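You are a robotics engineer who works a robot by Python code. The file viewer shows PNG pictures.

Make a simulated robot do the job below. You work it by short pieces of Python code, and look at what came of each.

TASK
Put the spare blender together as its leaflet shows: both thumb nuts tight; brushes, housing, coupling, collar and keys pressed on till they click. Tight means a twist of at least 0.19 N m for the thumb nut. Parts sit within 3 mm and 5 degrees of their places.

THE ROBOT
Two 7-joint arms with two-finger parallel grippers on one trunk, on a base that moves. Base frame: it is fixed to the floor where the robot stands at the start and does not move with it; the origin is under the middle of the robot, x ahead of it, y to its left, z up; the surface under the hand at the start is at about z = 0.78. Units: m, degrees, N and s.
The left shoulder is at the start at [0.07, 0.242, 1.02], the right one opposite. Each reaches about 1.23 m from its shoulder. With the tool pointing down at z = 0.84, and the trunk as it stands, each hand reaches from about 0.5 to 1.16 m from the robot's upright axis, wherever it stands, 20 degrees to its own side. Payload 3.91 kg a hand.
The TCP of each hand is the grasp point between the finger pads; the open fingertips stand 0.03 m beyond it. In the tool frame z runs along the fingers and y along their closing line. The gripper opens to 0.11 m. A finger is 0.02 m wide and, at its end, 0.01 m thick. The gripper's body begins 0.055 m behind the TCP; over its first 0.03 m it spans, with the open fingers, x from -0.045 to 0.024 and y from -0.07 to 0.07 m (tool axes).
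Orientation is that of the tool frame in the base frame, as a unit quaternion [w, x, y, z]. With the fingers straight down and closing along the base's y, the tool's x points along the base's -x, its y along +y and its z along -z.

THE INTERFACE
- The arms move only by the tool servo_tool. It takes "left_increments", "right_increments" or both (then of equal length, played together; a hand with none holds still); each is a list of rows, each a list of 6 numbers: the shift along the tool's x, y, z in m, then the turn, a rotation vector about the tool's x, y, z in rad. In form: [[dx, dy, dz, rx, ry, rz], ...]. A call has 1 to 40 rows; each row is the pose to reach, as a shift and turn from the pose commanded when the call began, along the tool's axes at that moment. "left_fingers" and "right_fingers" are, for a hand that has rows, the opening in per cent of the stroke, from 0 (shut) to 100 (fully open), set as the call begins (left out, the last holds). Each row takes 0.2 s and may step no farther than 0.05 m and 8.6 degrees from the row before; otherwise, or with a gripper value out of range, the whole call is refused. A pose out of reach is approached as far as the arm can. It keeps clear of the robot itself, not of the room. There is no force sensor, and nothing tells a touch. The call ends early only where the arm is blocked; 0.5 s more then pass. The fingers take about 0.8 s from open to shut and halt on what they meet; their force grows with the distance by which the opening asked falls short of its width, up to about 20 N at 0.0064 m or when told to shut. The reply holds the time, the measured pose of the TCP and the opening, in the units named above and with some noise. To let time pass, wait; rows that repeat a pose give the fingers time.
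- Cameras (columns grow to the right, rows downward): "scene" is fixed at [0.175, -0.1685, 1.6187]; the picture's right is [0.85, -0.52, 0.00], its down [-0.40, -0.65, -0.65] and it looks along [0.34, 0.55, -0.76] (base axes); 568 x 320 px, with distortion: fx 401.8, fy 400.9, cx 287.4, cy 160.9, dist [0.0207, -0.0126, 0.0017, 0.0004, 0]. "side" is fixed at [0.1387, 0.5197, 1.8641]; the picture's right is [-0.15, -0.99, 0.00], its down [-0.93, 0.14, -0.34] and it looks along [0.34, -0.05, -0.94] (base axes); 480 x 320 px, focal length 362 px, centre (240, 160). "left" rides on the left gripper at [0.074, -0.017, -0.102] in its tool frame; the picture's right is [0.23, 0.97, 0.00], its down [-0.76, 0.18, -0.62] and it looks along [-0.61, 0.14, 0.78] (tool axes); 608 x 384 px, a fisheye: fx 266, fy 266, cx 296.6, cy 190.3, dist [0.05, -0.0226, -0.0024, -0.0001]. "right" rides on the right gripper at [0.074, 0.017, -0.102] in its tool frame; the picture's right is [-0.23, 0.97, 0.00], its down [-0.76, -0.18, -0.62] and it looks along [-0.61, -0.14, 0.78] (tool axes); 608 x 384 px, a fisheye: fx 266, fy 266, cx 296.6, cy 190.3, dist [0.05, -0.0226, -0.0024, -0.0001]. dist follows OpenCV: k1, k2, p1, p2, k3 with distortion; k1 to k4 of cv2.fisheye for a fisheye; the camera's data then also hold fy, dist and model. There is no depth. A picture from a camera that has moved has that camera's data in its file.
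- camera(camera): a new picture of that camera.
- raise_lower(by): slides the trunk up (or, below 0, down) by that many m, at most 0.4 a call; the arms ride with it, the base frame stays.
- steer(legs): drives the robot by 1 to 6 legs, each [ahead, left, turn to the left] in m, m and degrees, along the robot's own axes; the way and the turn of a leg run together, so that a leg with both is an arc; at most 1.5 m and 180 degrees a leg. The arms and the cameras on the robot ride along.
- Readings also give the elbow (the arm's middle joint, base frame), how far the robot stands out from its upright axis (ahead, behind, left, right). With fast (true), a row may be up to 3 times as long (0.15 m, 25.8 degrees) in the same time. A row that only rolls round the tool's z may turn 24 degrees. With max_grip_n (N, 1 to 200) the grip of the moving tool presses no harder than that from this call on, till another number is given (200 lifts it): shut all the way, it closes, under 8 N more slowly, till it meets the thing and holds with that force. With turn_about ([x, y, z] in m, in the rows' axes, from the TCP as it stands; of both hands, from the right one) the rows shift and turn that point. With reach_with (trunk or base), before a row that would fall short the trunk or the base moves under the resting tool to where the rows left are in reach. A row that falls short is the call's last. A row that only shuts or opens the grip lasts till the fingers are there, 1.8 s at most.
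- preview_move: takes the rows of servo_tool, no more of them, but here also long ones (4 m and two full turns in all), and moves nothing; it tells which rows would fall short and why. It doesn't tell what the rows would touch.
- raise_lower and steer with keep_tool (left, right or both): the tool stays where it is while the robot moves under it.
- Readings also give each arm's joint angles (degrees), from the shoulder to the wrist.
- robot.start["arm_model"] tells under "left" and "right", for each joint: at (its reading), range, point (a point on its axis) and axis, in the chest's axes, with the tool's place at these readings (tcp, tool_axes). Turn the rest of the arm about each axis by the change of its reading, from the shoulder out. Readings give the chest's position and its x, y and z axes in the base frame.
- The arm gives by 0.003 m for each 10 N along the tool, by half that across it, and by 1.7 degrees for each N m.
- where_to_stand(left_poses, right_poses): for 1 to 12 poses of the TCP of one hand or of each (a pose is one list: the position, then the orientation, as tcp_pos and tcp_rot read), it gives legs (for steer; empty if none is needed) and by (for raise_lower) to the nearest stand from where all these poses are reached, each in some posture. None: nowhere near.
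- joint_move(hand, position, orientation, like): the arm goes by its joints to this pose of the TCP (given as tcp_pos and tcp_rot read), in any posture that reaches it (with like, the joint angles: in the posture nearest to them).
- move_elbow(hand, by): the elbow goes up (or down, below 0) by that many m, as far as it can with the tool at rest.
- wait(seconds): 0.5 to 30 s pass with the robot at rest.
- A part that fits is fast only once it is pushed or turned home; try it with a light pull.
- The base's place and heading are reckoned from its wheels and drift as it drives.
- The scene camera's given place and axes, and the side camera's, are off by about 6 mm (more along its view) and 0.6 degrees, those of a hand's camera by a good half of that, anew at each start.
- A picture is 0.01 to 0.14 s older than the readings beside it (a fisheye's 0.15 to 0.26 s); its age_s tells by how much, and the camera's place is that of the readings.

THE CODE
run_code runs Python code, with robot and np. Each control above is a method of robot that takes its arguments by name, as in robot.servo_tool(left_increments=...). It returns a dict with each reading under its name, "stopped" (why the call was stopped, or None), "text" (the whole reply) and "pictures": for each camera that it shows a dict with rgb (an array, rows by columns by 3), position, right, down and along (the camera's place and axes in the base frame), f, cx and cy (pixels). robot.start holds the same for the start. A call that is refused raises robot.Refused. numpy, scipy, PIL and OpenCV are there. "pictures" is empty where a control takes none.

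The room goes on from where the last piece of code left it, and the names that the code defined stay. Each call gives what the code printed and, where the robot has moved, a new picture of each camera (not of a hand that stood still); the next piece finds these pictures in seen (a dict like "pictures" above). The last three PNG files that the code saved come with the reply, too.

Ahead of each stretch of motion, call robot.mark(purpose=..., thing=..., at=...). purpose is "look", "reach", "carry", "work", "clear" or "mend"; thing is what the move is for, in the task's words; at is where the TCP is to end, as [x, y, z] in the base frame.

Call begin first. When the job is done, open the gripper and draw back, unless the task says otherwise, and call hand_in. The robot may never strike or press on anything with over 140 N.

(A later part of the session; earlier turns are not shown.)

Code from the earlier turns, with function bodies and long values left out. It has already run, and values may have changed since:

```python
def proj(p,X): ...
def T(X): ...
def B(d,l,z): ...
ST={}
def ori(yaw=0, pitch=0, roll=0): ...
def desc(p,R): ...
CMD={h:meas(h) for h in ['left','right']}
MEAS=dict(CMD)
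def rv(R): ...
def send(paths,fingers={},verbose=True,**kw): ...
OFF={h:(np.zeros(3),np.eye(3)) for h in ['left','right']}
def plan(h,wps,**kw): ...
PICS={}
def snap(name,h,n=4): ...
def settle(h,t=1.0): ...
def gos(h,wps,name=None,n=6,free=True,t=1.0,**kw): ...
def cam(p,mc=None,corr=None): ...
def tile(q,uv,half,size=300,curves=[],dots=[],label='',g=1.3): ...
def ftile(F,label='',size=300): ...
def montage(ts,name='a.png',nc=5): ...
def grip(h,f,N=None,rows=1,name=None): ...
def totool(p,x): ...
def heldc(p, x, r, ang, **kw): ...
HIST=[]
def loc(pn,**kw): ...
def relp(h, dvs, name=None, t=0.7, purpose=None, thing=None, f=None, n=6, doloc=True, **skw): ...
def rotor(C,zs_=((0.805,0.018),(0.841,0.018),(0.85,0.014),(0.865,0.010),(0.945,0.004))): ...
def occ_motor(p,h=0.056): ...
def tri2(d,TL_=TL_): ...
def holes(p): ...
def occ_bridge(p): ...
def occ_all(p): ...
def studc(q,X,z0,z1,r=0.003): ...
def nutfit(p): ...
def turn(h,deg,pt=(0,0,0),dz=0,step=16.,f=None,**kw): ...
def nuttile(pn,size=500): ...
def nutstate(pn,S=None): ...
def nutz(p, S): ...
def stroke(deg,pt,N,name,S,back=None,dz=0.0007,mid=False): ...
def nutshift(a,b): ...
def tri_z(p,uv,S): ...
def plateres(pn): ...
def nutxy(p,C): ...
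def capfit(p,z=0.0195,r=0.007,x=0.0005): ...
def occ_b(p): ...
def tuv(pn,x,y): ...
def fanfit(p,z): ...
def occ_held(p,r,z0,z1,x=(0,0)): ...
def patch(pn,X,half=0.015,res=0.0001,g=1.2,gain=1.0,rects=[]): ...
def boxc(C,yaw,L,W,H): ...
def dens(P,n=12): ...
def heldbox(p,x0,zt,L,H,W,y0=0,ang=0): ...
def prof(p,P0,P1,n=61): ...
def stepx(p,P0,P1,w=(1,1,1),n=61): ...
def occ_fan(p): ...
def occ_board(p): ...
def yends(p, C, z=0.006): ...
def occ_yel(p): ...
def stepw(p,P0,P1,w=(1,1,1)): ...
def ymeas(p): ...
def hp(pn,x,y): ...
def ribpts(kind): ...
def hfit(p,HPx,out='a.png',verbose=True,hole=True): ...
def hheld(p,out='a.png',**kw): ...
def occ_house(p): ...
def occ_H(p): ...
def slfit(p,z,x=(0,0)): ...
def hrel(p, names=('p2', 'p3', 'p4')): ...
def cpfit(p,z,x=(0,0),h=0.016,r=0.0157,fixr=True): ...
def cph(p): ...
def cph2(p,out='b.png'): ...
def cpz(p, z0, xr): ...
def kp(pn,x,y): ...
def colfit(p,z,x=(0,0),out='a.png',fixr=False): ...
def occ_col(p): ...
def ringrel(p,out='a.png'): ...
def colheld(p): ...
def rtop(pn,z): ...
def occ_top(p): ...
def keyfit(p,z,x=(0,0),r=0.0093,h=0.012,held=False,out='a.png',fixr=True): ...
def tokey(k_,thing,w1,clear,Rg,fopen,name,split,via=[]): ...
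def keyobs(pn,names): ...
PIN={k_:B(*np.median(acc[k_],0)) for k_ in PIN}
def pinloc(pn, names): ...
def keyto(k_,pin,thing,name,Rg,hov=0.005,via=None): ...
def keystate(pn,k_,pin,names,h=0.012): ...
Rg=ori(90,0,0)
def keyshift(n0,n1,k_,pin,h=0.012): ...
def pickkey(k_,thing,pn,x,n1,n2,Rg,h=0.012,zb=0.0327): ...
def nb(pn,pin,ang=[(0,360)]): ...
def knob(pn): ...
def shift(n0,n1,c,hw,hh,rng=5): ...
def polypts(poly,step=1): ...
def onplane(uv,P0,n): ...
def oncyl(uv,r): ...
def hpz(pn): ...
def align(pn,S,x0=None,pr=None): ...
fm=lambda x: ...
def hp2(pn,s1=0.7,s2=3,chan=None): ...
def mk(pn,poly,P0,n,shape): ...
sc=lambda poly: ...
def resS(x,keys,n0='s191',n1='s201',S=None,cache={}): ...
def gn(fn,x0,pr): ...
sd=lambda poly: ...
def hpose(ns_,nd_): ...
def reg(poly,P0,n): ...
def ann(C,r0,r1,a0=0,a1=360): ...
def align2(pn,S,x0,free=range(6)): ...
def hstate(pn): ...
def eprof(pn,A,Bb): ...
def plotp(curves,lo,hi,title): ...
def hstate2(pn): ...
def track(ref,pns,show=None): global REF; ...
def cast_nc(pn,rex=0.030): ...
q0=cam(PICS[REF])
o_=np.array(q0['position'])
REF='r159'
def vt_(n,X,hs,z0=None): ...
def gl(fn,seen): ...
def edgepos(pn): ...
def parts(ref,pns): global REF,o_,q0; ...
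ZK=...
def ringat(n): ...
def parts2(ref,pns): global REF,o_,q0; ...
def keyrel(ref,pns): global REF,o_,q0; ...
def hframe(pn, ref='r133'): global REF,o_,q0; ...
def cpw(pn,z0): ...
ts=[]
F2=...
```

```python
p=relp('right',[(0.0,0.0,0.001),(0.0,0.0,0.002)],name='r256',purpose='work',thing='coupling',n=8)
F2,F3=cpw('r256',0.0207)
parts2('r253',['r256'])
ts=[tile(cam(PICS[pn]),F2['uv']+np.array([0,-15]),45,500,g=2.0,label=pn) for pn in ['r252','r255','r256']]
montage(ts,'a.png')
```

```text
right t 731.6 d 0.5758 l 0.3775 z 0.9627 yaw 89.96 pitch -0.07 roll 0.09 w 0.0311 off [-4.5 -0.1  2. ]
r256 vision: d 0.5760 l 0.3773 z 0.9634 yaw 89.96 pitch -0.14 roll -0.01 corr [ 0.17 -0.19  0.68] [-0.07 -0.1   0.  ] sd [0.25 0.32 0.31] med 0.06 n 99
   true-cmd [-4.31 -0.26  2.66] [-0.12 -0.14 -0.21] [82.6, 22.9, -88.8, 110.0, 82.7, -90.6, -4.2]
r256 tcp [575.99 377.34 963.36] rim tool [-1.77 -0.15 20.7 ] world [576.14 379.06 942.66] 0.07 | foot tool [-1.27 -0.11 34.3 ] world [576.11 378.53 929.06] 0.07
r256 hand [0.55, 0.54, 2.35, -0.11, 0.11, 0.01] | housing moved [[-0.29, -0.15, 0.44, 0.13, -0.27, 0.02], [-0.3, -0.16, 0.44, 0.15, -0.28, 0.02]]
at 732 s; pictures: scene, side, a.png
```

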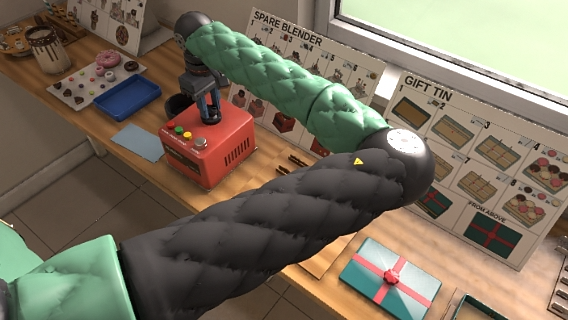

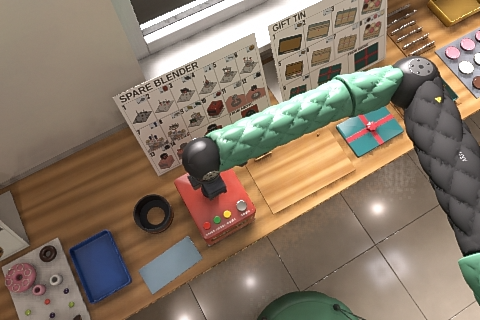

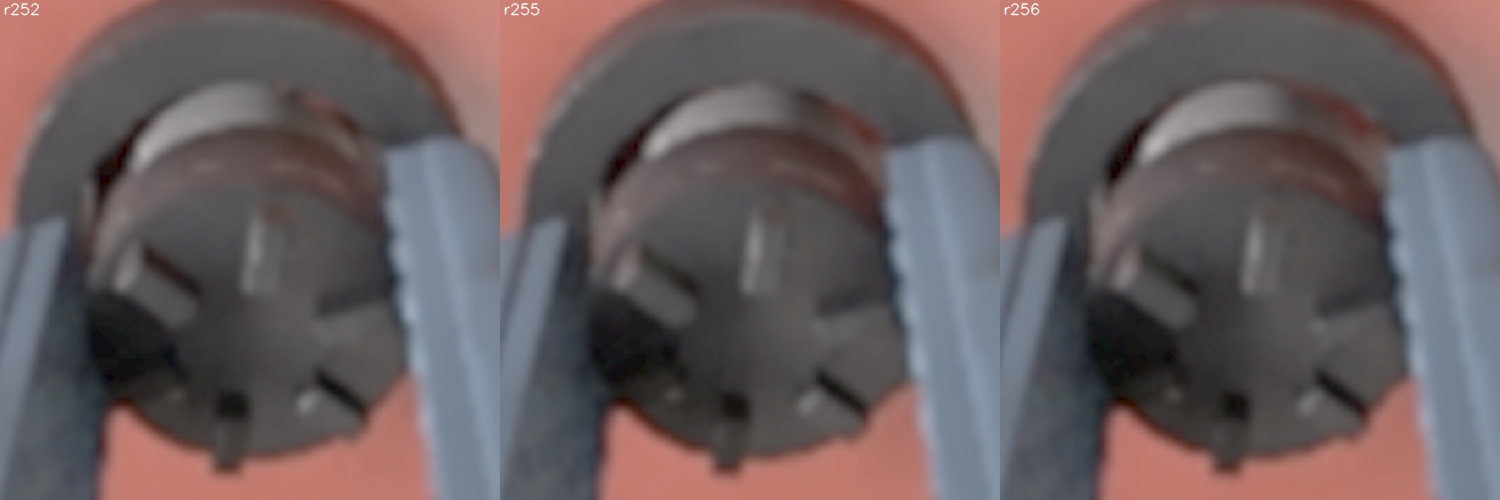

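```python
snap('s256','scene',16); print((edgepos('s256')-edgepos('sc_k'))/np.array([-0.33,-0.35]), (edgepos('s250')-edgepos('sc_k'))/np.array([-0.33,-0.35]),(edgepos('s245')-edgepos('sc_k'))/np.array([-0.33,-0.35]))
p=snap('r256b','right',12); loc('r256b')
parts2('r252',['r256','r256b'])
parts2('r255',['r256b'])
```

```text
[-0.2016592  -0.20426255] [-0.10042606 -0.10741343] [-0.04167607 -0.06391056]
r256b vision: d 0.5760 l 0.3773 z 0.9634 yaw 89.96 pitch -0.14 roll -0.01 corr [ 0.18 -0.19  0.68] [-0.07 -0.11  0.  ] sd [0.25 0.32 0.31] med 0.06 n 99
   true-cmd [-4.31 -0.26  2.66] [-0.12 -0.14 -0.21] [82.6, 22.9, -88.8, 110.0, 82.7, -90.6, -4.2]
r256 hand [1.44, 0.55, -0.15, -0.11, 0.07, -0.0] | housing moved [[-0.24, 0.05, 0.35, -0.05, -0.19, -0.0], [-0.24, 0.05, 0.35, -0.05, -0.19, -0.0]]
r256b hand [1.44, 0.55, -0.15, -0.11, 0.07, -0.0] | housing moved [[-0.24, 0.05, 0.35, -0.06, -0.19, -0.0], [-0.24, 0.05, 0.35, -0.06, -0.19, -0.0]]
r256b hand [0.05, 0.01, 1.62, -0.01, -0.0, -0.0] | housing moved [[-0.14, -0.07, 0.22, 0.09, -0.15, 0.0], [-0.14, -0.07, 0.22, 0.09, -0.15, 0.0]]
at 732 s; pictures: none, as the robot has not moved
```

```python
def hcheck(ref,pn):
    global REF,q0,o_
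    old=REF; REF=ref; q0=cam(PICS[ref]); o_=np.array(q0['position']); Sw,Sh,room,hou=cast_nc(ref)
    t0_,R0_=cam(PICS[ref])['tool2']; t1,R1_=cam(PICS[pn])['tool2']; x0=np.r_[T(t1-t0_)*1e3,np.degrees(T(rv(R1_@R0_.T)))]
    w_=align2(pn,Sw,x0); c0=PICS[ref]['corr']
    q1=cam(PICS[ref],None,c0+np.r_[B(*w_[:3])*1e-3,np.radians(B(*w_[3:]))])
    print(ref,pn,'hand',np.round(w_,2))
    for nm,X,hw,hh in [('PULSE',B(0.4715,0.366,0.912),6,14),('BLEND',B(0.4715,0.397,0.912),5,14),('POWER',B(0.4715,0.428,0.912),5,12),('ringtop',B(0.5755,0.3791-0.0257,0.9222),22,5),('faredge',B(0.651,0.39,0.909),8,20),('leftedge',B(0.60,0.301,0.909),20,7)]:
        u0=proj(q0,X[None])[0]; u1=proj(q1,X[None])[0]; uz=proj(q1,(X+[0,0,0.001])[None])[0]
        s=shift(ref,pn,tuple(np.round(u0).astype(int)),hw,hh)
        print(' ',nm,np.round(u0),'pred',np.round(u1-u0,2),'meas',np.round(s,2),'per mm up',np.round(uz-u1,2))
    REF=old; q0=cam(PICS[REF]); o_=np.array(q0['position'])
hcheck('r252','r256b'); hcheck('r255','r256b'); hcheck('r253','r254')
```

```text
r252 r256b hand [ 1.44  0.55 -0.15 -0.11  0.07 -0.  ]
  PULSE [448.  91.] pred [ 1.85 -0.86] meas [ 0.99  1.9  -0.65] per mm up [0.73 0.5 ]
  BLEND [446. 133.] pred [ 1.8 -0.8] meas [ 1.    1.85 -0.75] per mm up [0.63 0.66]
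  POWER [442. 169.] pred [ 1.72 -0.69] meas [ 0.99  1.8  -0.85] per mm up [0.54 0.75]
  ringtop [282. 103.] pred [ 2.18 -1.23] meas [ 1.    1.75 -0.9 ] per mm up [-0.08  0.6 ]
  faredge [197. 168.] pred [ 1.23 -0.65] meas [ 0.98  0.25 -1.6 ] per mm up [-0.4   0.76]
  leftedge [218.  23.] pred [ 2.   -1.48] meas [ 0.97  0.25 -0.75] per mm up [-0.47  0.11]
r255 r256b hand [ 0.05  0.01  1.62 -0.01 -0.   -0.  ]
  PULSE [450.  91.] pred [-1.11 -0.84] meas [ 1.   -1.05 -0.9 ] per mm up [0.73 0.5 ]
  BLEND [448. 133.] pred [-0.96 -1.09] meas [ 1.   -0.95 -1.05] per mm up [0.63 0.66]
  POWER [444. 169.] pred [-0.81 -1.22] meas [ 0.99 -0.85 -0.9 ] per mm up [0.54 0.74]
  ringtop [284. 103.] pred [ 0.19 -1.  ] meas [ 1.   0.  -0.7] per mm up [-0.07  0.6 ]
  faredge [198. 169.] pred [ 0.7  -1.24] meas [ 0.99  0.2  -1.6 ] per mm up [-0.4   0.76]
  leftedge [220.  22.] pred [ 0.82 -0.21] meas [ 1.   0.4 -0. ] per mm up [-0.46  0.11]
r253 r254 hand [-0.12  0.12 -0.07 -0.08 -0.17 -0.04]
  PULSE [451.  92.] pred [ 0.28 -0.01] meas [ 0.99  0.3  -0.  ] per mm up [0.73 0.52]
  BLEND [448. 134.] pred [0.31 0.09] meas [0.99 0.35 0.05] per mm up [0.64 0.68]
  POWER [444. 171.] pred [0.32 0.18] meas [0.98 0.3  0.3 ] per mm up [0.54 0.76]
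  ringtop [284. 104.] pred [-0.08 -0.08] meas [ 1.    0.15 -0.2 ] per mm up [-0.09  0.62]
  faredge [197. 170.] pred [ 0.1  -0.11] meas [0.99 0.35 0.05] per mm up [-0.41  0.78]
  leftedge [219.  23.] pred [-0.01 -0.06] meas [ 0.99 -0.25  0.05] per mm up [-0.49  0.12]
at 732 s; pictures: none, as the robot has not moved
```

```python
p=relp('right',[(0.0,0.0,0.0006)],name='r257',purpose='work',thing='coupling',n=8)
F2,F3=cpw('r257',0.0207)
hcheck('r256b','r257')
```

```text
right t 732.6 d 0.5758 l 0.3775 z 0.9627 yaw 89.96 pitch -0.07 roll 0.09 w 0.0311 off [-4.5 -0.1  1.4]
r257 vision: d 0.5760 l 0.3774 z 0.9633 yaw 89.97 pitch -0.14 roll -0.01 corr [ 0.18 -0.18  0.63] [-0.07 -0.1   0.  ] sd [0.25 0.32 0.31] med 0.07 n 99
   true-cmd [-4.31 -0.24  2.01] [-0.12 -0.14 -0.2 ] [82.6, 22.9, -88.8, 110.0, 82.7, -90.6, -4.2]
r257 tcp [575.99 377.36 963.31] rim tool [-1.74 -0.14 20.7 ] world [576.13 379.05 942.61] 0.09 | foot tool [-1.26 -0.04 34.3 ] world [576.04 378.54 929.01] 0.08
r256b r257 hand [-0.02  0.01 -0.07  0.01 -0.    0.01]
  PULSE [450.  90.] pred [0.04 0.04] meas [ 1. -0. -0.] per mm up [0.73 0.5 ]
  BLEND [447. 132.] pred [0.03 0.05] meas [ 1. -0. -0.] per mm up [0.63 0.66]
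  POWER [443. 168.] pred [0.02 0.06] meas [ 1. -0. -0.] per mm up [0.54 0.75]
  ringtop [284. 102.] pred [-0.03  0.03] meas [ 1.   -0.05 -0.  ] per mm up [-0.08  0.6 ]
  faredge [198. 167.] pred [-0.06  0.03] meas [ 1.   -0.    0.05] per mm up [-0.4   0.76]
  leftedge [220.  22.] pred [-0.06 -0.01] meas [ 0.99 -0.05 -0.  ] per mm up [-0.47  0.11]
at 733 s; pictures: scene, side
```

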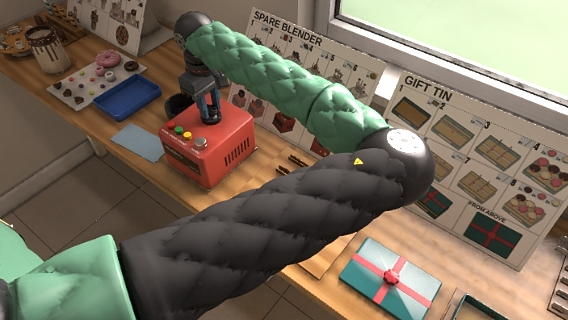

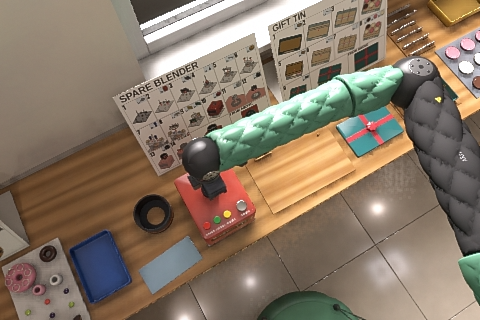

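```python
p=relp('right',[(-0.0002,0.0,-0.002),(-0.0004,-0.0001,-0.0042)],name='r258',purpose='work',thing='coupling',n=8)
F2,F3=cpw('r258',0.0207)
```

```text
right t 734.3 d 0.5771 l 0.3775 z 0.9607 yaw 89.97 pitch -0.09 roll -0.01 w 0.0311 off [-2.8  0.   3.6]
r258 vision: d 0.5756 l 0.3774 z 0.9610 yaw 89.96 pitch -0.16 roll 0.03 corr [-1.43 -0.08  0.28] [-0.06  0.03 -0.  ] sd [0.26 0.32 0.31] med 0.07 n 93
   true-cmd [-4.27 -0.07  3.86] [-0.13 -0.1  -0.21] [82.4, 22.9, -88.8, 109.9, 82.5, -90.5, -4.2]
r258 tcp [575.63 377.43 960.96] rim tool [-1.76 -0.18 20.7 ] world [575.81 379.13 940.25] 0.1 | foot tool [-1.25e+00 -3.00e-02  3.43e+01] world [575.65 378.59 926.65] 0.07
at 734 s; pictures: scene, side
```

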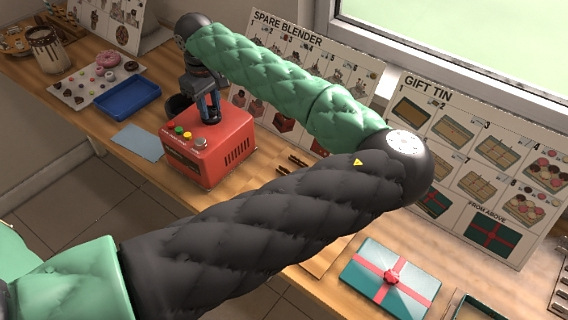

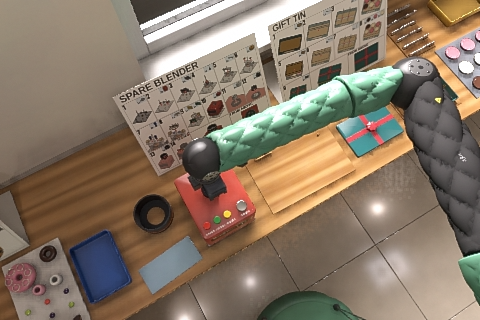

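```python
robot.mark(purpose='clear',thing='coupling',at=[round(float(x),4) for x in B(0.5756,0.3774,0.995)])
p=grip('right',42,name='r259')
OFF['right']=(B(-0.0042,-0.001,0.0038),OFF['right'][1])
wps=[(B(0.5757,0.3766,0.997),Rg,0.02),(B(0.615,0.525,0.997),Rg),(B(0.6209,0.5515,0.95),Rg),(B(0.6209,0.5515,0.873),Rg,0.03)]
path=plan('right',wps)
for a,b in path: print(np.round(T(a+OFF['right'][0])*1e3,1))
print(ST['right_grip_width'])
from PIL import Image
Image.fromarray(np.clip(p['rgb'],0,255).astype(np.uint8)).resize((1216,768),Image.LANCZOS).save('a.png')
```

```text
right t 735.3 w 0.0460 d 0.5766 l 0.3772 z 0.9602 yaw 89.97 pitch -0.15 roll 0.06
[575.7 376.5 967.2]
[575.8 376.8 982.7]
[579.1 389.6 994.5]
[587.3 420.4 997. ]
[596.8 456.1 997. ]
[606.2 491.8 997. ]
[614.2 522.6 988.3]
[619.  542.8 963.2]
[620.8 550.9 933.6]
[620.9 551.5 905.8]
[620.9 551.5 882.4]
[620.9 551.5 873. ]
0.046
at 735 s; pictures: scene, right, side, a.png
```

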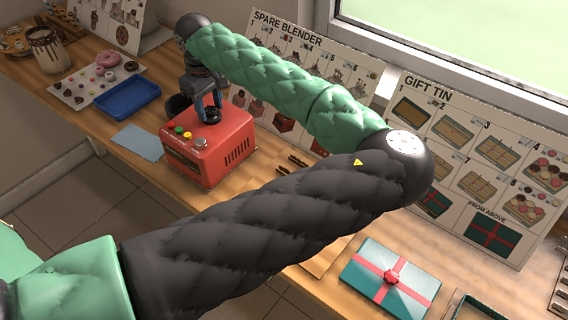

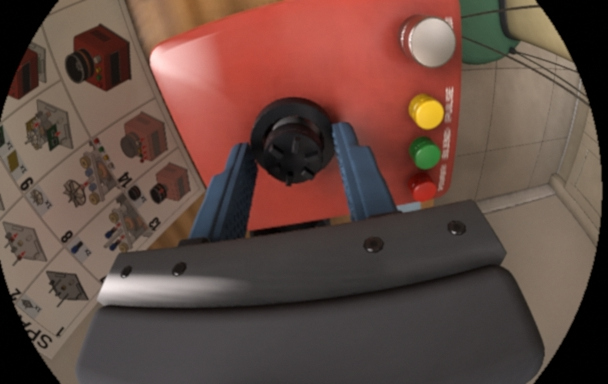

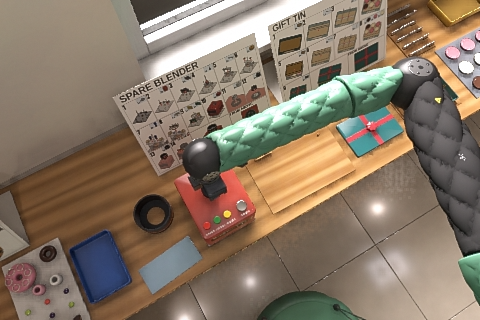

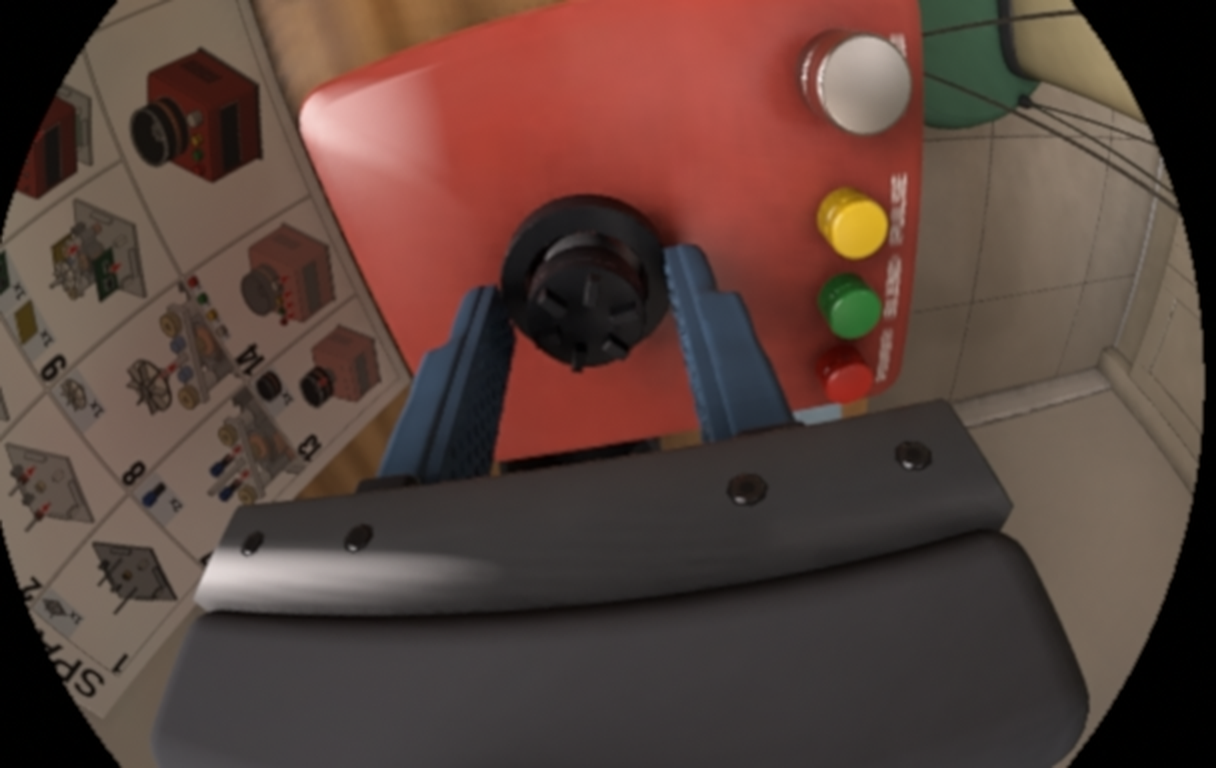

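```python
p=gos('right',wps,name='r260',n=8,f=100,purpose='reach',thing='collar')
loc('r260')
t,R=cam(p)['tool2']
zr=float(T(t)[2]-0.8347)
F=heldc(p,[0,0,zr],0.0534,[(0,360)],sw=0.003,minst=1.5)
print('rim tool',np.round(F['x']*1e3,2),'r',round(F['r']*1e3,2),'world',np.round(T(F['C'])*1e3,2),F['rms'],F['n'])
Fo=heldc(PICS['r154'],[0,0,0.8728-0.8347],0.0534,[(0,360)],sw=0.003,minst=1.5)
print('r154 rim tool',np.round(Fo['x']*1e3,2),'r',round(Fo['r']*1e3,2),'world',np.round(T(Fo['C'])*1e3,2),Fo['rms'],Fo['n'])
montage([ftile(F,'now',600),ftile(Fo,'r154',600)],'a.png')
```

```text
right t 739.1 d 0.6214 l 0.5527 z 0.8730 yaw 89.95 pitch 0.05 roll 0.00 w 0.1099 | err mm [ 0.5   1.19 -0.04] deg [ 0.05  0.   -0.05] off [-3.7  0.2  3.8] q [ 78   4 -93  88  78 -86  -6]
r260 vision: d 0.6216 l 0.5519 z 0.8733 yaw 90.01 pitch -0.00 roll -0.02 corr [ 0.19 -0.81  0.38] [-0.05 -0.02  0.05] sd [0.27 0.23 0.2 ] med 0.09 n 29
   true-cmd [-3.51 -0.62  4.14] [ 0.02 -0.15 -0.16] [78.4, 3.6, -92.6, 87.6, 78.1, -85.9, -6.5]
rim tool [ 0.4   0.67 38.64] r 53.01 world [620.93 551.48 834.7 ] 0.09076731438319163 89
r154 rim tool [-0.29  0.33 38.1 ] r 52.99 world [619.19 551.78 834.7 ] 0.10256558885601841 87
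at 739 s; pictures: scene, right, side, a.png
```

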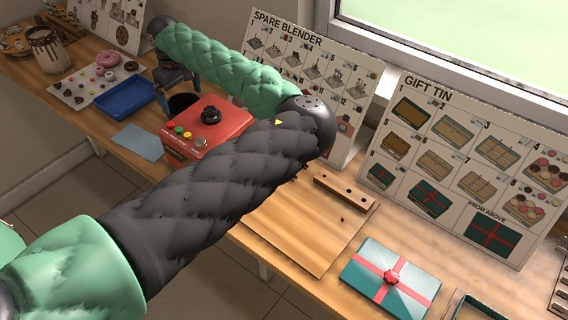

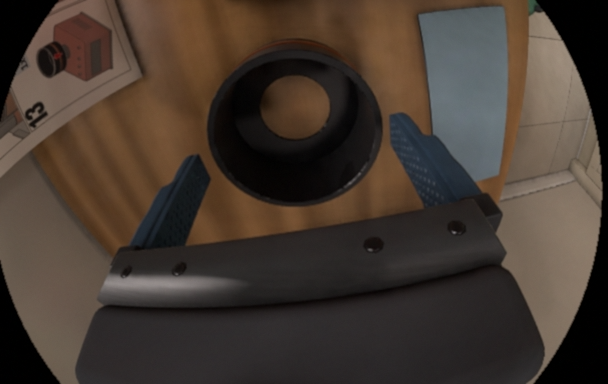

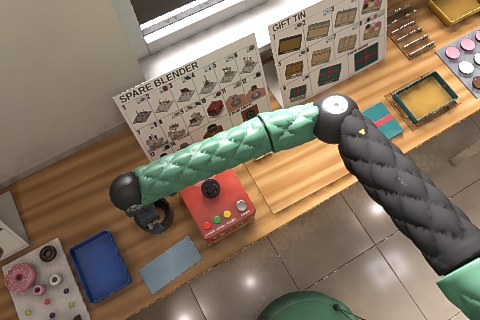

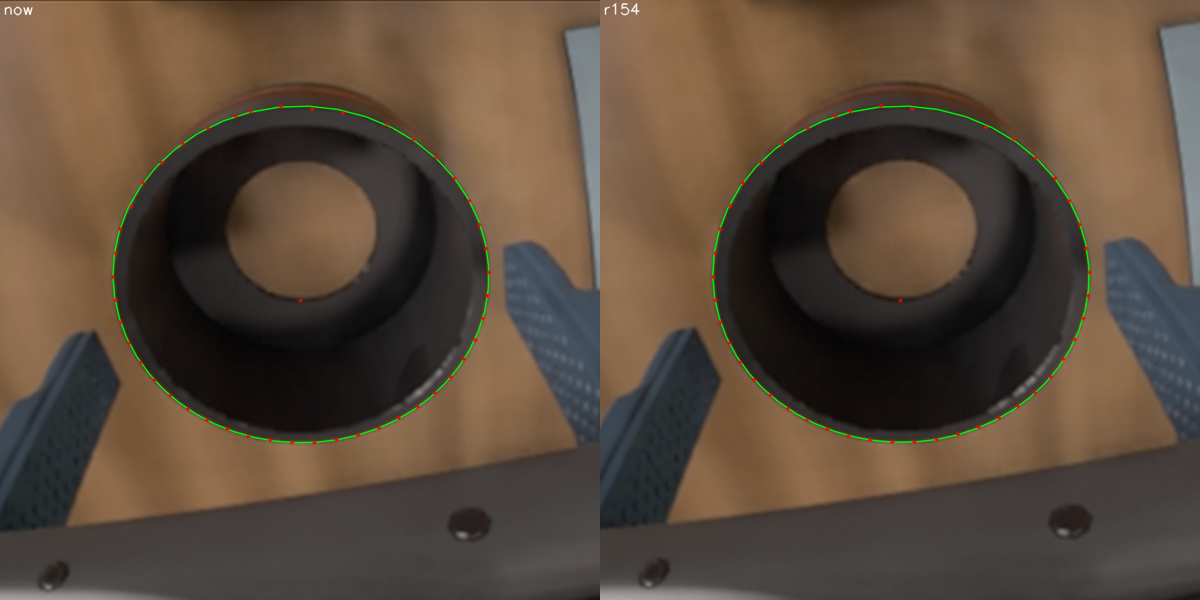

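```python
p=relp('right',[(-0.0005,-0.0004,-0.004),(-0.0006,-0.0005,-0.011),(-0.0006,-0.0005,-0.019),(-0.0006,-0.0005,-0.0255)],name='r261',purpose='reach',thing='collar',n=8)
print(ST['stopped'],ZK); colheld(p)
```

```text
right t 741.2 d 0.6195 l 0.5501 z 0.8471 yaw 89.92 pitch -0.04 roll -0.09 w 0.1099 off [-5.  -1.9  3.4]
r261 vision: d 0.6198 l 0.5498 z 0.8475 yaw 89.96 pitch -0.07 roll -0.11 corr [ 0.33 -0.27  0.42] [-0.03 -0.02  0.04] sd [0.25 0.2  0.17] med 0.08 n 28
   true-cmd [-4.67 -2.16  3.79] [-0.05 -0.24 -0.21] [76.9, 3.7, -93.5, 87.1, 76.6, -84.8, -6.7]
None 0.0131
rim [-1.59 -0.52 13.1 ] 53.09 inner near [-2.59 -0.78 13.1 ]
at 741 s; pictures: scene, right, side
```

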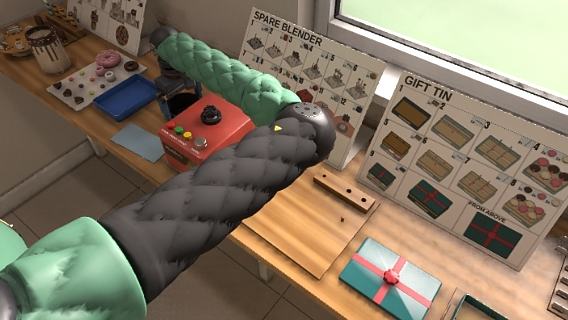

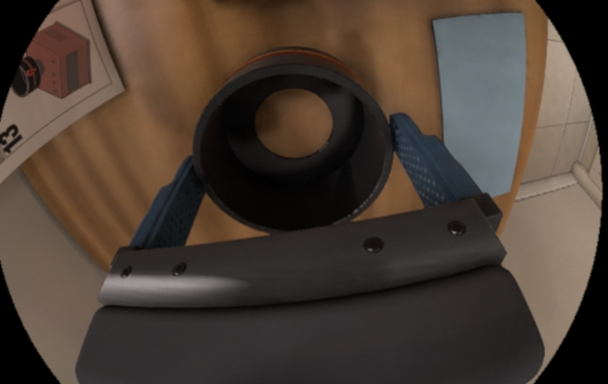

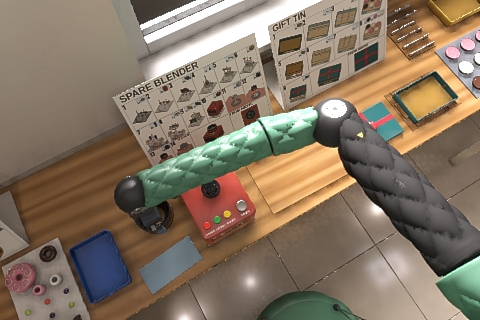

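```python
robot.mark(purpose='reach',thing='collar',at=[round(float(x),4) for x in MEAS['right'][0]])
grip('right',0,N=12); print(ST['stopped'])
p=grip('right',0,N=200,name='r262'); print(ST['stopped']); loc('r262'); colheld(p)
```

```text
right t 742.5 w 0.1064 d 0.6190 l 0.5502 z 0.8475 yaw 89.93 pitch -0.11 roll -0.09
None
right t 743.5 w 0.1061 d 0.6193 l 0.5505 z 0.8475 yaw 89.90 pitch -0.10 roll -0.09
None
r262 vision: d 0.6196 l 0.5503 z 0.8479 yaw 89.93 pitch -0.13 roll -0.11 corr [ 0.32 -0.25  0.4 ] [-0.03 -0.02  0.03] sd [0.25 0.2  0.17] med 0.07 n 29
   true-cmd [-4.88 -1.74  4.19] [-0.11 -0.24 -0.24] [76.9, 3.6, -93.5, 87.0, 76.6, -84.8, -6.7]
rim [-1.65  0.26 13.1 ] 52.93 inner near [-2.69 -0.1  13.1 ]
at 744 s; pictures: scene, right, side
```

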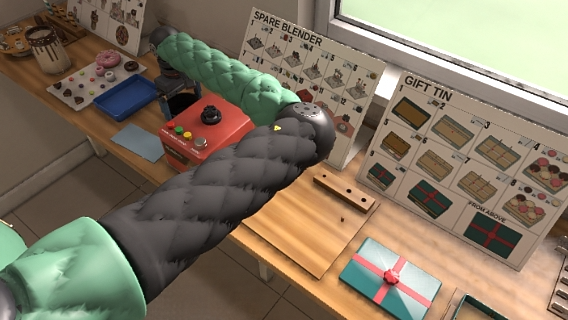

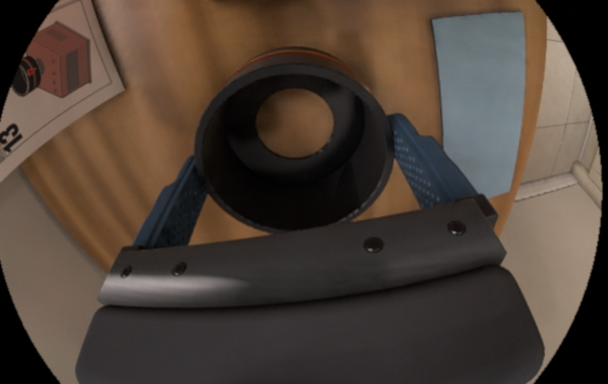

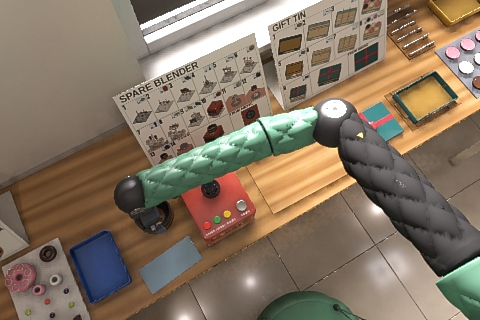

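```python
for k in ['r157','r158','r159','r219']:
    print(k,np.round(T(cam(PICS[k])['tool2'][0])*1e3,2)); colheld(PICS[k])
OFF['right']=(B(-0.005,-0.0002,0.004),OFF['right'][1])
wps=[(B(0.6196,0.5515,0.875),Rg,0.025),(B(0.6196,0.55,0.995),Rg),(B(0.605,0.495,1.034),Rg),(B(0.5755,0.3774,1.034),Rg),(B(0.5755,0.3774,1.012),Rg,0.02),(B(0.5755,0.3774,0.9925),Rg,0.012)]
path=plan('right',wps)
for a,b in path: print(np.round(T(a+OFF['right'][0])*1e3,1))
```

```text
r157 [575.48 379.42 993.49]
rim [-0.6  -0.13 13.1 ] 53.57 inner near [-1.36 -0.16 13.1 ]
r158 [575.98 378.87 980.65]
rim [-0.64 -0.1  13.1 ] 53.58 inner near [-1.37 -0.18 13.1 ]
r159 [575.25 378.64 979.  ]
rim [-0.71 -0.1  13.1 ] 53.63 inner near [-1.39 -0.31 13.1 ]
r219 [575.15 377.4  979.49]
rim [-0.42 -0.03 13.1 ] 53.32 inner near [-1.54 -0.26 13.1 ]
[619.5 551.7 855.7]
[619.6 551.4 879.1]
[619.6 551.  913.4]
[619.6 550.6 950.7]
[618.4 545.7 985.6]
[ 613.2  525.7 1012.2]
[ 605.   494.6 1028.8]
[ 596.2  460.  1034. ]
[ 587.1  423.7 1034. ]
[ 579.   391.5 1031.9]
[ 575.6  377.8 1020.8]
[ 575.5  377.4 1006.2]
[575.5 377.4 996.3]
[575.5 377.4 992.5]
at 744 s; pictures: none, as the robot has not moved
```

```python
p=gos('right',wps,name='r263',n=8,purpose='carry',thing='collar')
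loc('r263'); colheld(p)
from PIL import Image
Image.fromarray(np.clip(255*(np.clip(p['rgb'],0,255)/255.)**0.6,0,255).astype(np.uint8)[20:260,160:430]).resize((1080,960),Image.LANCZOS).save('a.png')
```

```text
right t 747.8 d 0.5751 l 0.3786 z 0.9934 yaw 90.02 pitch -0.14 roll -0.03 w 0.1061 | err mm [-0.37  1.21  0.93] deg [-0.14 -0.03  0.02] off [-5.4  1.   4.9] q [ 83  23 -87 110  84 -93  -4]
r263 vision: d 0.5746 l 0.3776 z 0.9931 yaw 89.95 pitch -0.25 roll 0.03 corr [-0.53 -0.99 -0.3 ] [-0.11  0.06 -0.07] sd [0.28 0.34 0.31] med 0.06 n 98
   true-cmd [-5.9   0.02  4.63] [-0.18 -0.1  -0.27] [83.3, 22.9, -86.6, 110.4, 84.1, -92.8, -3.9]
rim [-1.58  0.15 13.1 ] 53.02 inner near [-2.67  0.21 13.1 ]
at 748 s; pictures: scene, right, side, a.png
```

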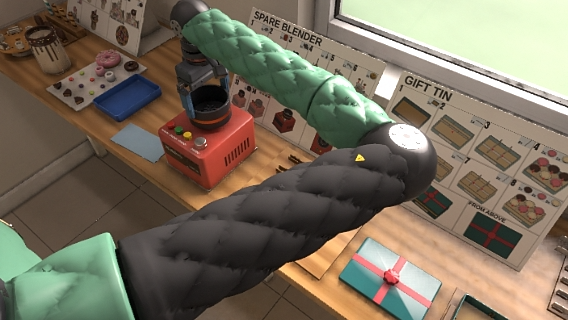

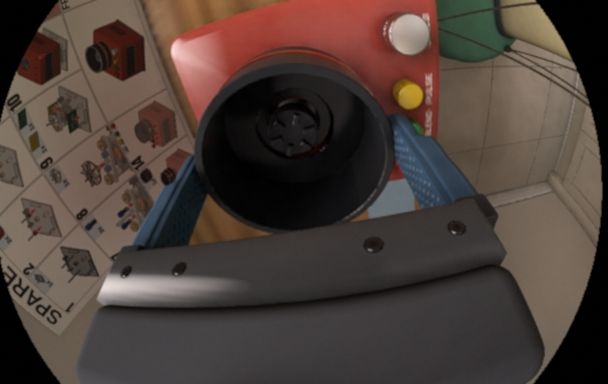

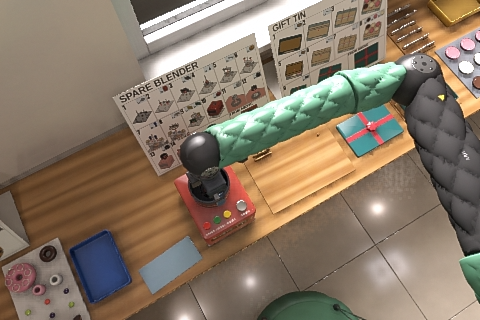

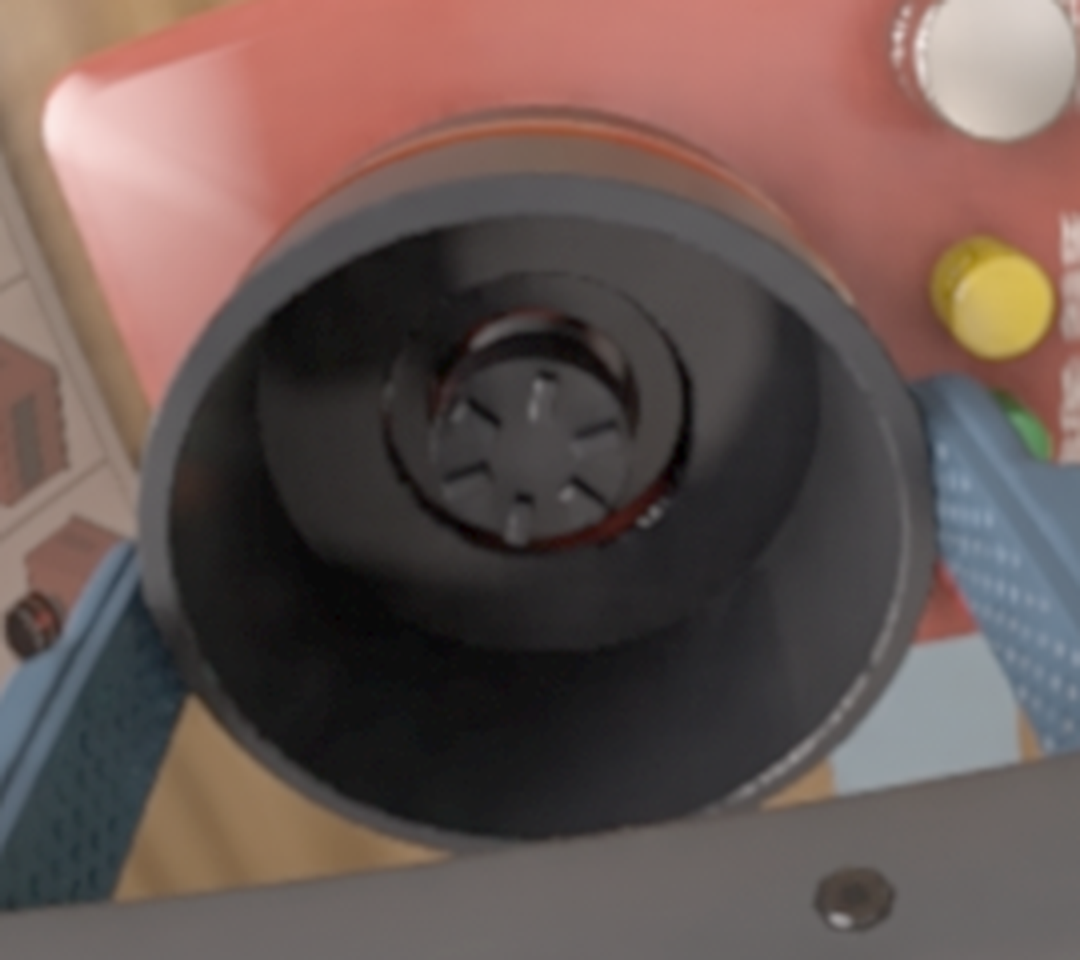

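```python
p=relp('right',[(0.0005,-0.0001,-0.002),(0.0005,-0.0001,-0.006),(0.0005,-0.0001,-0.0095),(0.0005,-0.0001,-0.0112)],name='r264',purpose='carry',thing='collar',n=8)
colheld(p)
Image.fromarray(np.clip(255*(np.clip(p['rgb'],0,255)/255.)**0.6,0,255).astype(np.uint8)[20:260,160:430]).resize((1080,960),Image.LANCZOS).save('a.png')
```

```text
right t 749.7 d 0.5773 l 0.3780 z 0.9823 yaw 89.98 pitch -0.17 roll 0.12 w 0.1061 off [-3.7  0.5  5. ]
r264 vision: d 0.5762 l 0.3771 z 0.9821 yaw 89.95 pitch -0.32 roll 0.19 corr [-1.03 -0.87 -0.28] [-0.15  0.07 -0.03] sd [0.27 0.33 0.3 ] med 0.06 n 97
   true-cmd [-4.77 -0.41  4.76] [-0.25  0.06 -0.27] [82.7, 22.9, -87.1, 110.1, 83.4, -92.3, -4.2]
rim [-1.57  0.15 13.1 ] 53.04 inner near [-2.72  0.15 13.1 ]
at 750 s; pictures: scene, right, side, a.png
```

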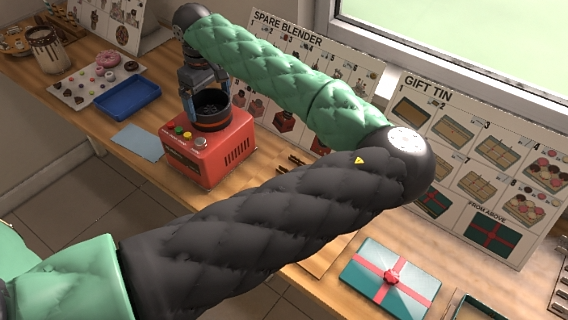

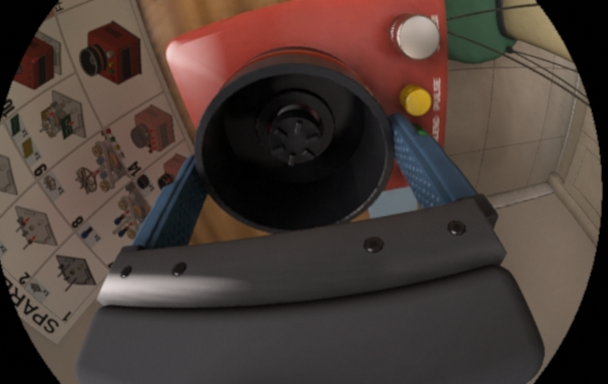

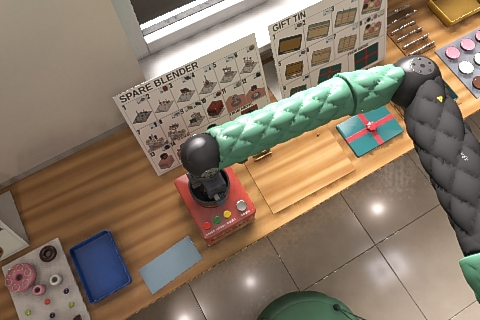

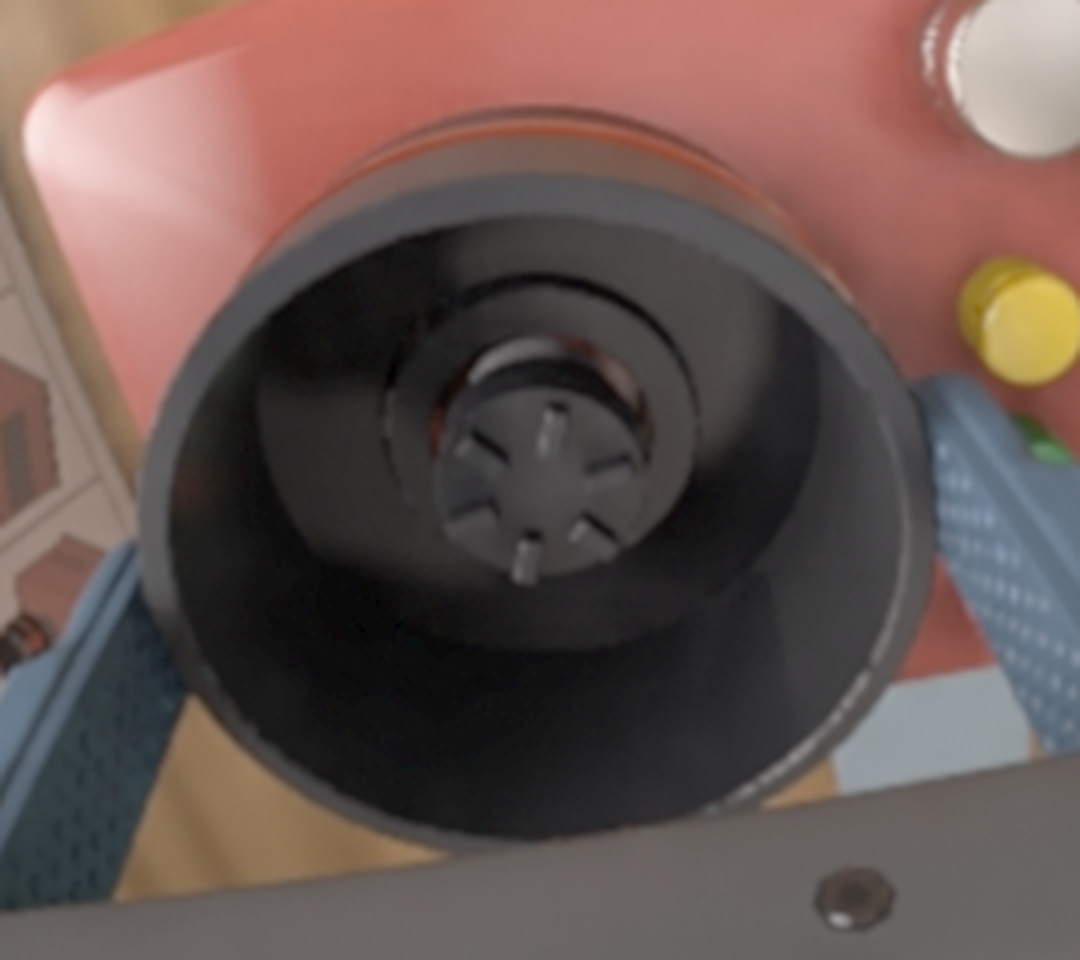

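```python
for k,x in [('r158',(-0.0005,-0.0001)),('r159',(-0.0005,-0.0001)),('r160',(-0.0005,-0.0001)),('r218',(-0.0004,0)),('r219',(-0.0004,0)),('r263',(-0.0016,0.00015)),('r264',(-0.0016,0.00015))]:
    pp=PICS[k]; t,R=cam(pp)['tool2']
    print(k,desc(t,R),'top',np.round(T(totool(pp,np.array([*x,0.0131])))*1e3,2),'bottom',np.round(T(totool(pp,np.array([*x,0.0675])))*1e3,2))
    F=heldc(pp,[x[0],x[1],0.0635],0.0265,[(-80,80)],sw=0.0015,minst=1.0)
    print('   hole',np.round(F['x']*1e3,2),round(F['r']*1e3,2),F['n'])
for k in ['r154','r260','r261','r262']:
    pp=PICS[k]; t,R=cam(pp)['tool2']; print(k,desc(t,R))
print(desc(*CMD['right']))
```

```text
r158 d 0.5760 l 0.3789 z 0.9807 yaw 90.13 pitch -0.32 roll 0.27 top [576.02 379.3  967.55] bottom [575.76 379.   913.15]
   hole [-0.13  0.64 63.5 ] 26.02 39
r159 d 0.5752 l 0.3786 z 0.9790 yaw 90.06 pitch -0.21 roll -0.05 top [575.36 379.09 965.9 ] bottom [575.41 378.89 911.5 ]
   hole [ 1.93  0.59 63.5 ] 24.28 32
r160 d 0.5753 l 0.3783 z 0.9815 yaw 90.11 pitch -0.22 roll -0.01 top [575.37 378.78 968.36] bottom [575.38 378.57 913.96]
   hole [ 2.7   0.44 63.5 ] 24.46 36
r218 d 0.5749 l 0.3782 z 0.9820 yaw 89.85 pitch -0.20 roll 0.03 top [574.89 378.6  968.9 ] bottom [574.87 378.42 914.5 ]
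   hole [ 1.41  0.1  63.5 ] 25.01 36
r219 d 0.5752 l 0.3774 z 0.9795 yaw 89.87 pitch 0.05 roll 0.07 top [575.14 377.81 966.39] bottom [575.07 377.86 911.99]
   hole [ 0.66  0.31 63.5 ] 25.81 37
r263 d 0.5746 l 0.3776 z 0.9931 yaw 89.95 pitch -0.25 roll 0.03 top [574.45 379.16 980.03] bottom [574.42 378.93 925.63]
   hole [-0.5  0.5 63.5] 25.83 39
r264 d 0.5762 l 0.3771 z 0.9821 yaw 89.95 pitch -0.32 roll 0.19 top [576.04 378.62 968.95] bottom [575.86 378.32 914.55]
   hole [-1.19  0.39 63.5 ] 26.18 34
r154 d 0.6196 l 0.5516 z 0.8728 yaw 89.85 pitch -0.08 roll 0.09
r260 d 0.6216 l 0.5519 z 0.8733 yaw 90.01 pitch -0.00 roll -0.02
r261 d 0.6198 l 0.5498 z 0.8475 yaw 89.96 pitch -0.07 roll -0.11
r262 d 0.6196 l 0.5503 z 0.8479 yaw 89.93 pitch -0.13 roll -0.11
d 0.5810 l 0.3775 z 0.9773 yaw 90.22 pitch -0.07 roll 0.13
at 750 s; pictures: none, as the robot has not moved
```

```python
p0,Rc=CMD['right']; Rn=ori(90.22,0.04,0.0)
robot.mark(purpose='work',thing='collar',at=[round(float(x),4) for x in B(0.5755,0.3775,0.9795)])
rows=[(p0+B(-0.0004,0.0002,-0.0008),Rn),(p0+B(-0.0005,0.0002,-0.003),Rn),(p0+B(-0.0005,0.0002,-0.006),Rn),(p0+B(-0.0005,0.0002,-0.0084),Rn)]
send({'right':rows},verbose=False); settle('right',0.7)
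p=snap('r265','right',8); loc('r265'); colheld(p); print(ST['stopped'],ST['right_grip_width'])
pp=p; x=(-0.0016,0.00015); print('top',np.round(T(totool(pp,np.array([*x,0.0131])))*1e3,2),'bottom',np.round(T(totool(pp,np.array([*x,0.0675])))*1e3,2))
hcheck('r264','r265')
snap('s265','scene',16); print((edgepos('s265')-edgepos('sc_k'))/np.array([-0.33,-0.35]))
```

```text
r265 vision: d 0.5757 l 0.3766 z 0.9801 yaw 90.01 pitch -0.10 roll -0.11 corr [-0.48 -0.63  0.52] [-0.15 -0.01 -0.01] sd [0.26 0.33 0.31] med 0.06 n 95
   true-cmd [-4.75 -1.05 11.21] [-0.14 -0.11 -0.21] [82.4, 22.9, -87.1, 109.9, 83.0, -92.2, -4.4]
rim [-1.57  0.17 13.1 ] 53.06 inner near [-2.69  0.21 13.1 ]
None 0.1061
top [575.63 378.22 967.  ] bottom [575.73 378.12 912.6 ]
r264 r265 hand [-0.16 -0.15 -1.54  0.16 -0.18  0.01]
  PULSE [437.  82.] pred [1.27 0.74] meas [0.99 0.4  1.25] per mm up [0.63 0.42]
  BLEND [436. 121.] pred [1.08 0.96] meas [0.99 0.25 1.6 ] per mm up [0.56 0.57]
  POWER [434. 156.] pred [0.9  1.07] meas [ 1.   -0.35 -0.4 ] per mm up [0.49 0.66]
  ringtop [286.  93.] pred [-0.05  0.74] meas [ 0.93 -1.05  1.15] per mm up [-0.06  0.49]
  faredge [205. 155.] pred [-0.4   0.74] meas [ 1. -0. -0.] per mm up [-0.35  0.66]
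  leftedge [228.  21.] pred [-0.54  0.01] meas [0.94 0.7  0.15] per mm up [-0.38  0.09]
[0.59871418 1.07484398]
at 751 s; pictures: scene, side
```

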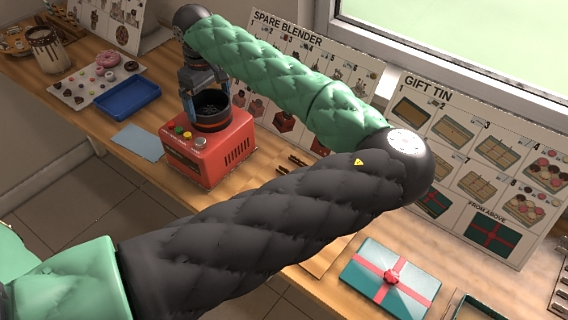

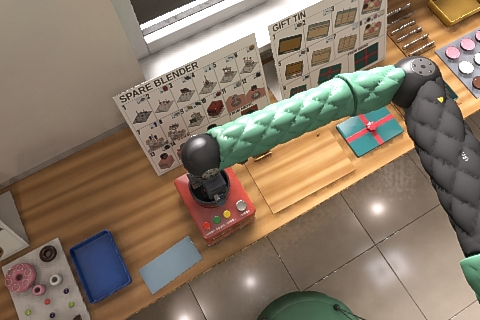

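```python
parts('r264',['r265'])
snap('s265b','scene',24); print((edgepos('s265b')-edgepos('sc_k'))/np.array([-0.33,-0.35]))
def hcheck2(ref,pn,extra=True):
    global REF,q0,o_
    old=REF; REF=ref; q0=cam(PICS[ref]); o_=np.array(q0['position']); Sw,Sh,room,hou=cast_nc(ref,0.058)
    t0_,R0_=cam(PICS[ref])['tool2']; t1,R1_=cam(PICS[pn])['tool2']; x0=np.r_[T(t1-t0_)*1e3,np.degrees(T(rv(R1_@R0_.T)))]
    w_=align2(pn,Sw,x0); c0=PICS[ref]['corr']
    q1=cam(PICS[ref],None,c0+np.r_[B(*w_[:3])*1e-3,np.radians(B(*w_[3:]))])
    print(ref,pn,'hand',np.round(w_,2))
    L=[('PULSE',B(0.4715,0.366,0.912),5,14),('BLEND',B(0.4715,0.392,0.912),4,8),('coupling',B(0.5756,0.3786,0.942),16,14)]
    for k_ in PIN: L.append((str(k_),np.r_[PIN[k_][:2],0.926],20,20))
    for nm,X,hw,hh in L:
        u0=proj(q0,X[None])[0]; u1=proj(q1,X[None])[0]
        J=np.stack([proj(q1,(X+B(*e)*1e-3)[None])[0]-u1 for e in np.eye(3)],1)
        s=shift(ref,pn,tuple(np.round(u0).astype(int)),hw,hh)
        print(' ',nm,np.round(u0),'pred',np.round(u1-u0,2),'meas',np.round(s,2),'-> d,l mm',np.round(np.linalg.solve(J[:,:2],s[1:]-(u1-u0)),2))
    REF=old; q0=cam(PICS[REF]); o_=np.array(q0['position'])
hcheck2('r264','r265'); hcheck2('r263','r264')
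im=[np.clip(255*(np.clip(PICS[k]['rgb'],0,255)/255.)**0.7,0,255).astype(np.uint8)[0:240,150:470] for k in ['r264','r265']]
Image.fromarray(np.hstack(im)).resize((1920,720),Image.LANCZOS).save('a.png')
```

```text
r265 hand [-0.16, -0.15, -1.54, 0.16, -0.18, 0.01] 
   housing moved [0.63, 0.27, -0.21, 0.14, 0.04, -0.08] collar moved [-0.17, -0.15, -1.47, 0.09, -0.14, 0.09] ring [0.1, -0.56] sleeve [-0.25, 0.65]
[0.60028477 0.977128  ]
r264 r265 hand [-0.16 -0.15 -1.54  0.16 -0.18  0.01]
  PULSE [437.  82.] pred [1.27 0.73] meas [0.98 0.4  1.25] -> d,l mm [0.69 0.32]
  BLEND [436. 115.] pred [1.11 0.93] meas [0.99 0.3  1.5 ] -> d,l mm [0.66 0.38]
  coupling [295. 142.] pred [-0.06  1.27] meas [0.96 0.7  2.  ] -> d,l mm [-0.33  0.59]
  p1 [418. 176.] pred [0.74 1.24] meas [0.98 0.15 0.5 ] -> d,l mm [ 0.55 -0.84]
  p2 [419. 142.] pred [0.91 1.18] meas [0.98 0.35 0.75] -> d,l mm [ 0.44 -0.43]
  p3 [419. 103.] pred [1.09 0.98] meas [0.99 0.3  1.6 ] -> d,l mm [0.56 0.36]
  p4 [416.  35.] pred [1.32 0.41] meas [0.99 0.25 1.1 ] -> d,l mm [0.72 0.37]
r263 r264 hand [  1.45  -0.6  -11.17  -0.08   0.11   0.02]
  PULSE [429.  77.] pred [8.12 5.06] meas [ 0.49 -2.45 -3.85] -> d,l mm [ 8.45 -7.45]
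  BLEND [429. 109.] pred [7.47 6.28] meas [0.48 5.5  5.5 ] -> d,l mm [ 1.69 -0.87]
  coupling [292. 133.] pred [2.17 8.67] meas [ 0.53 -0.5   5.5 ] -> d,l mm [ 1.08 -2.48]
  p1 [411. 168.] pred [6.22 8.45] meas [0.74 2.9  5.5 ] -> d,l mm [ 2.99 -3.5 ]
  p2 [412. 135.] pred [7.06 7.69] meas [ 0.64 -0.15  0.2 ] -> d,l mm [ 5.83 -7.17]
  p3 [411.  97.] pred [7.9  6.32] meas [0.84 5.5  5.5 ] -> d,l mm [ 1.73 -0.81]
  p4 [407.  33.] pred [8.85 3.05] meas [0.81 5.5  2.2 ] -> d,l mm [ 2.13 -0.68]
at 751 s; pictures: a.png
```

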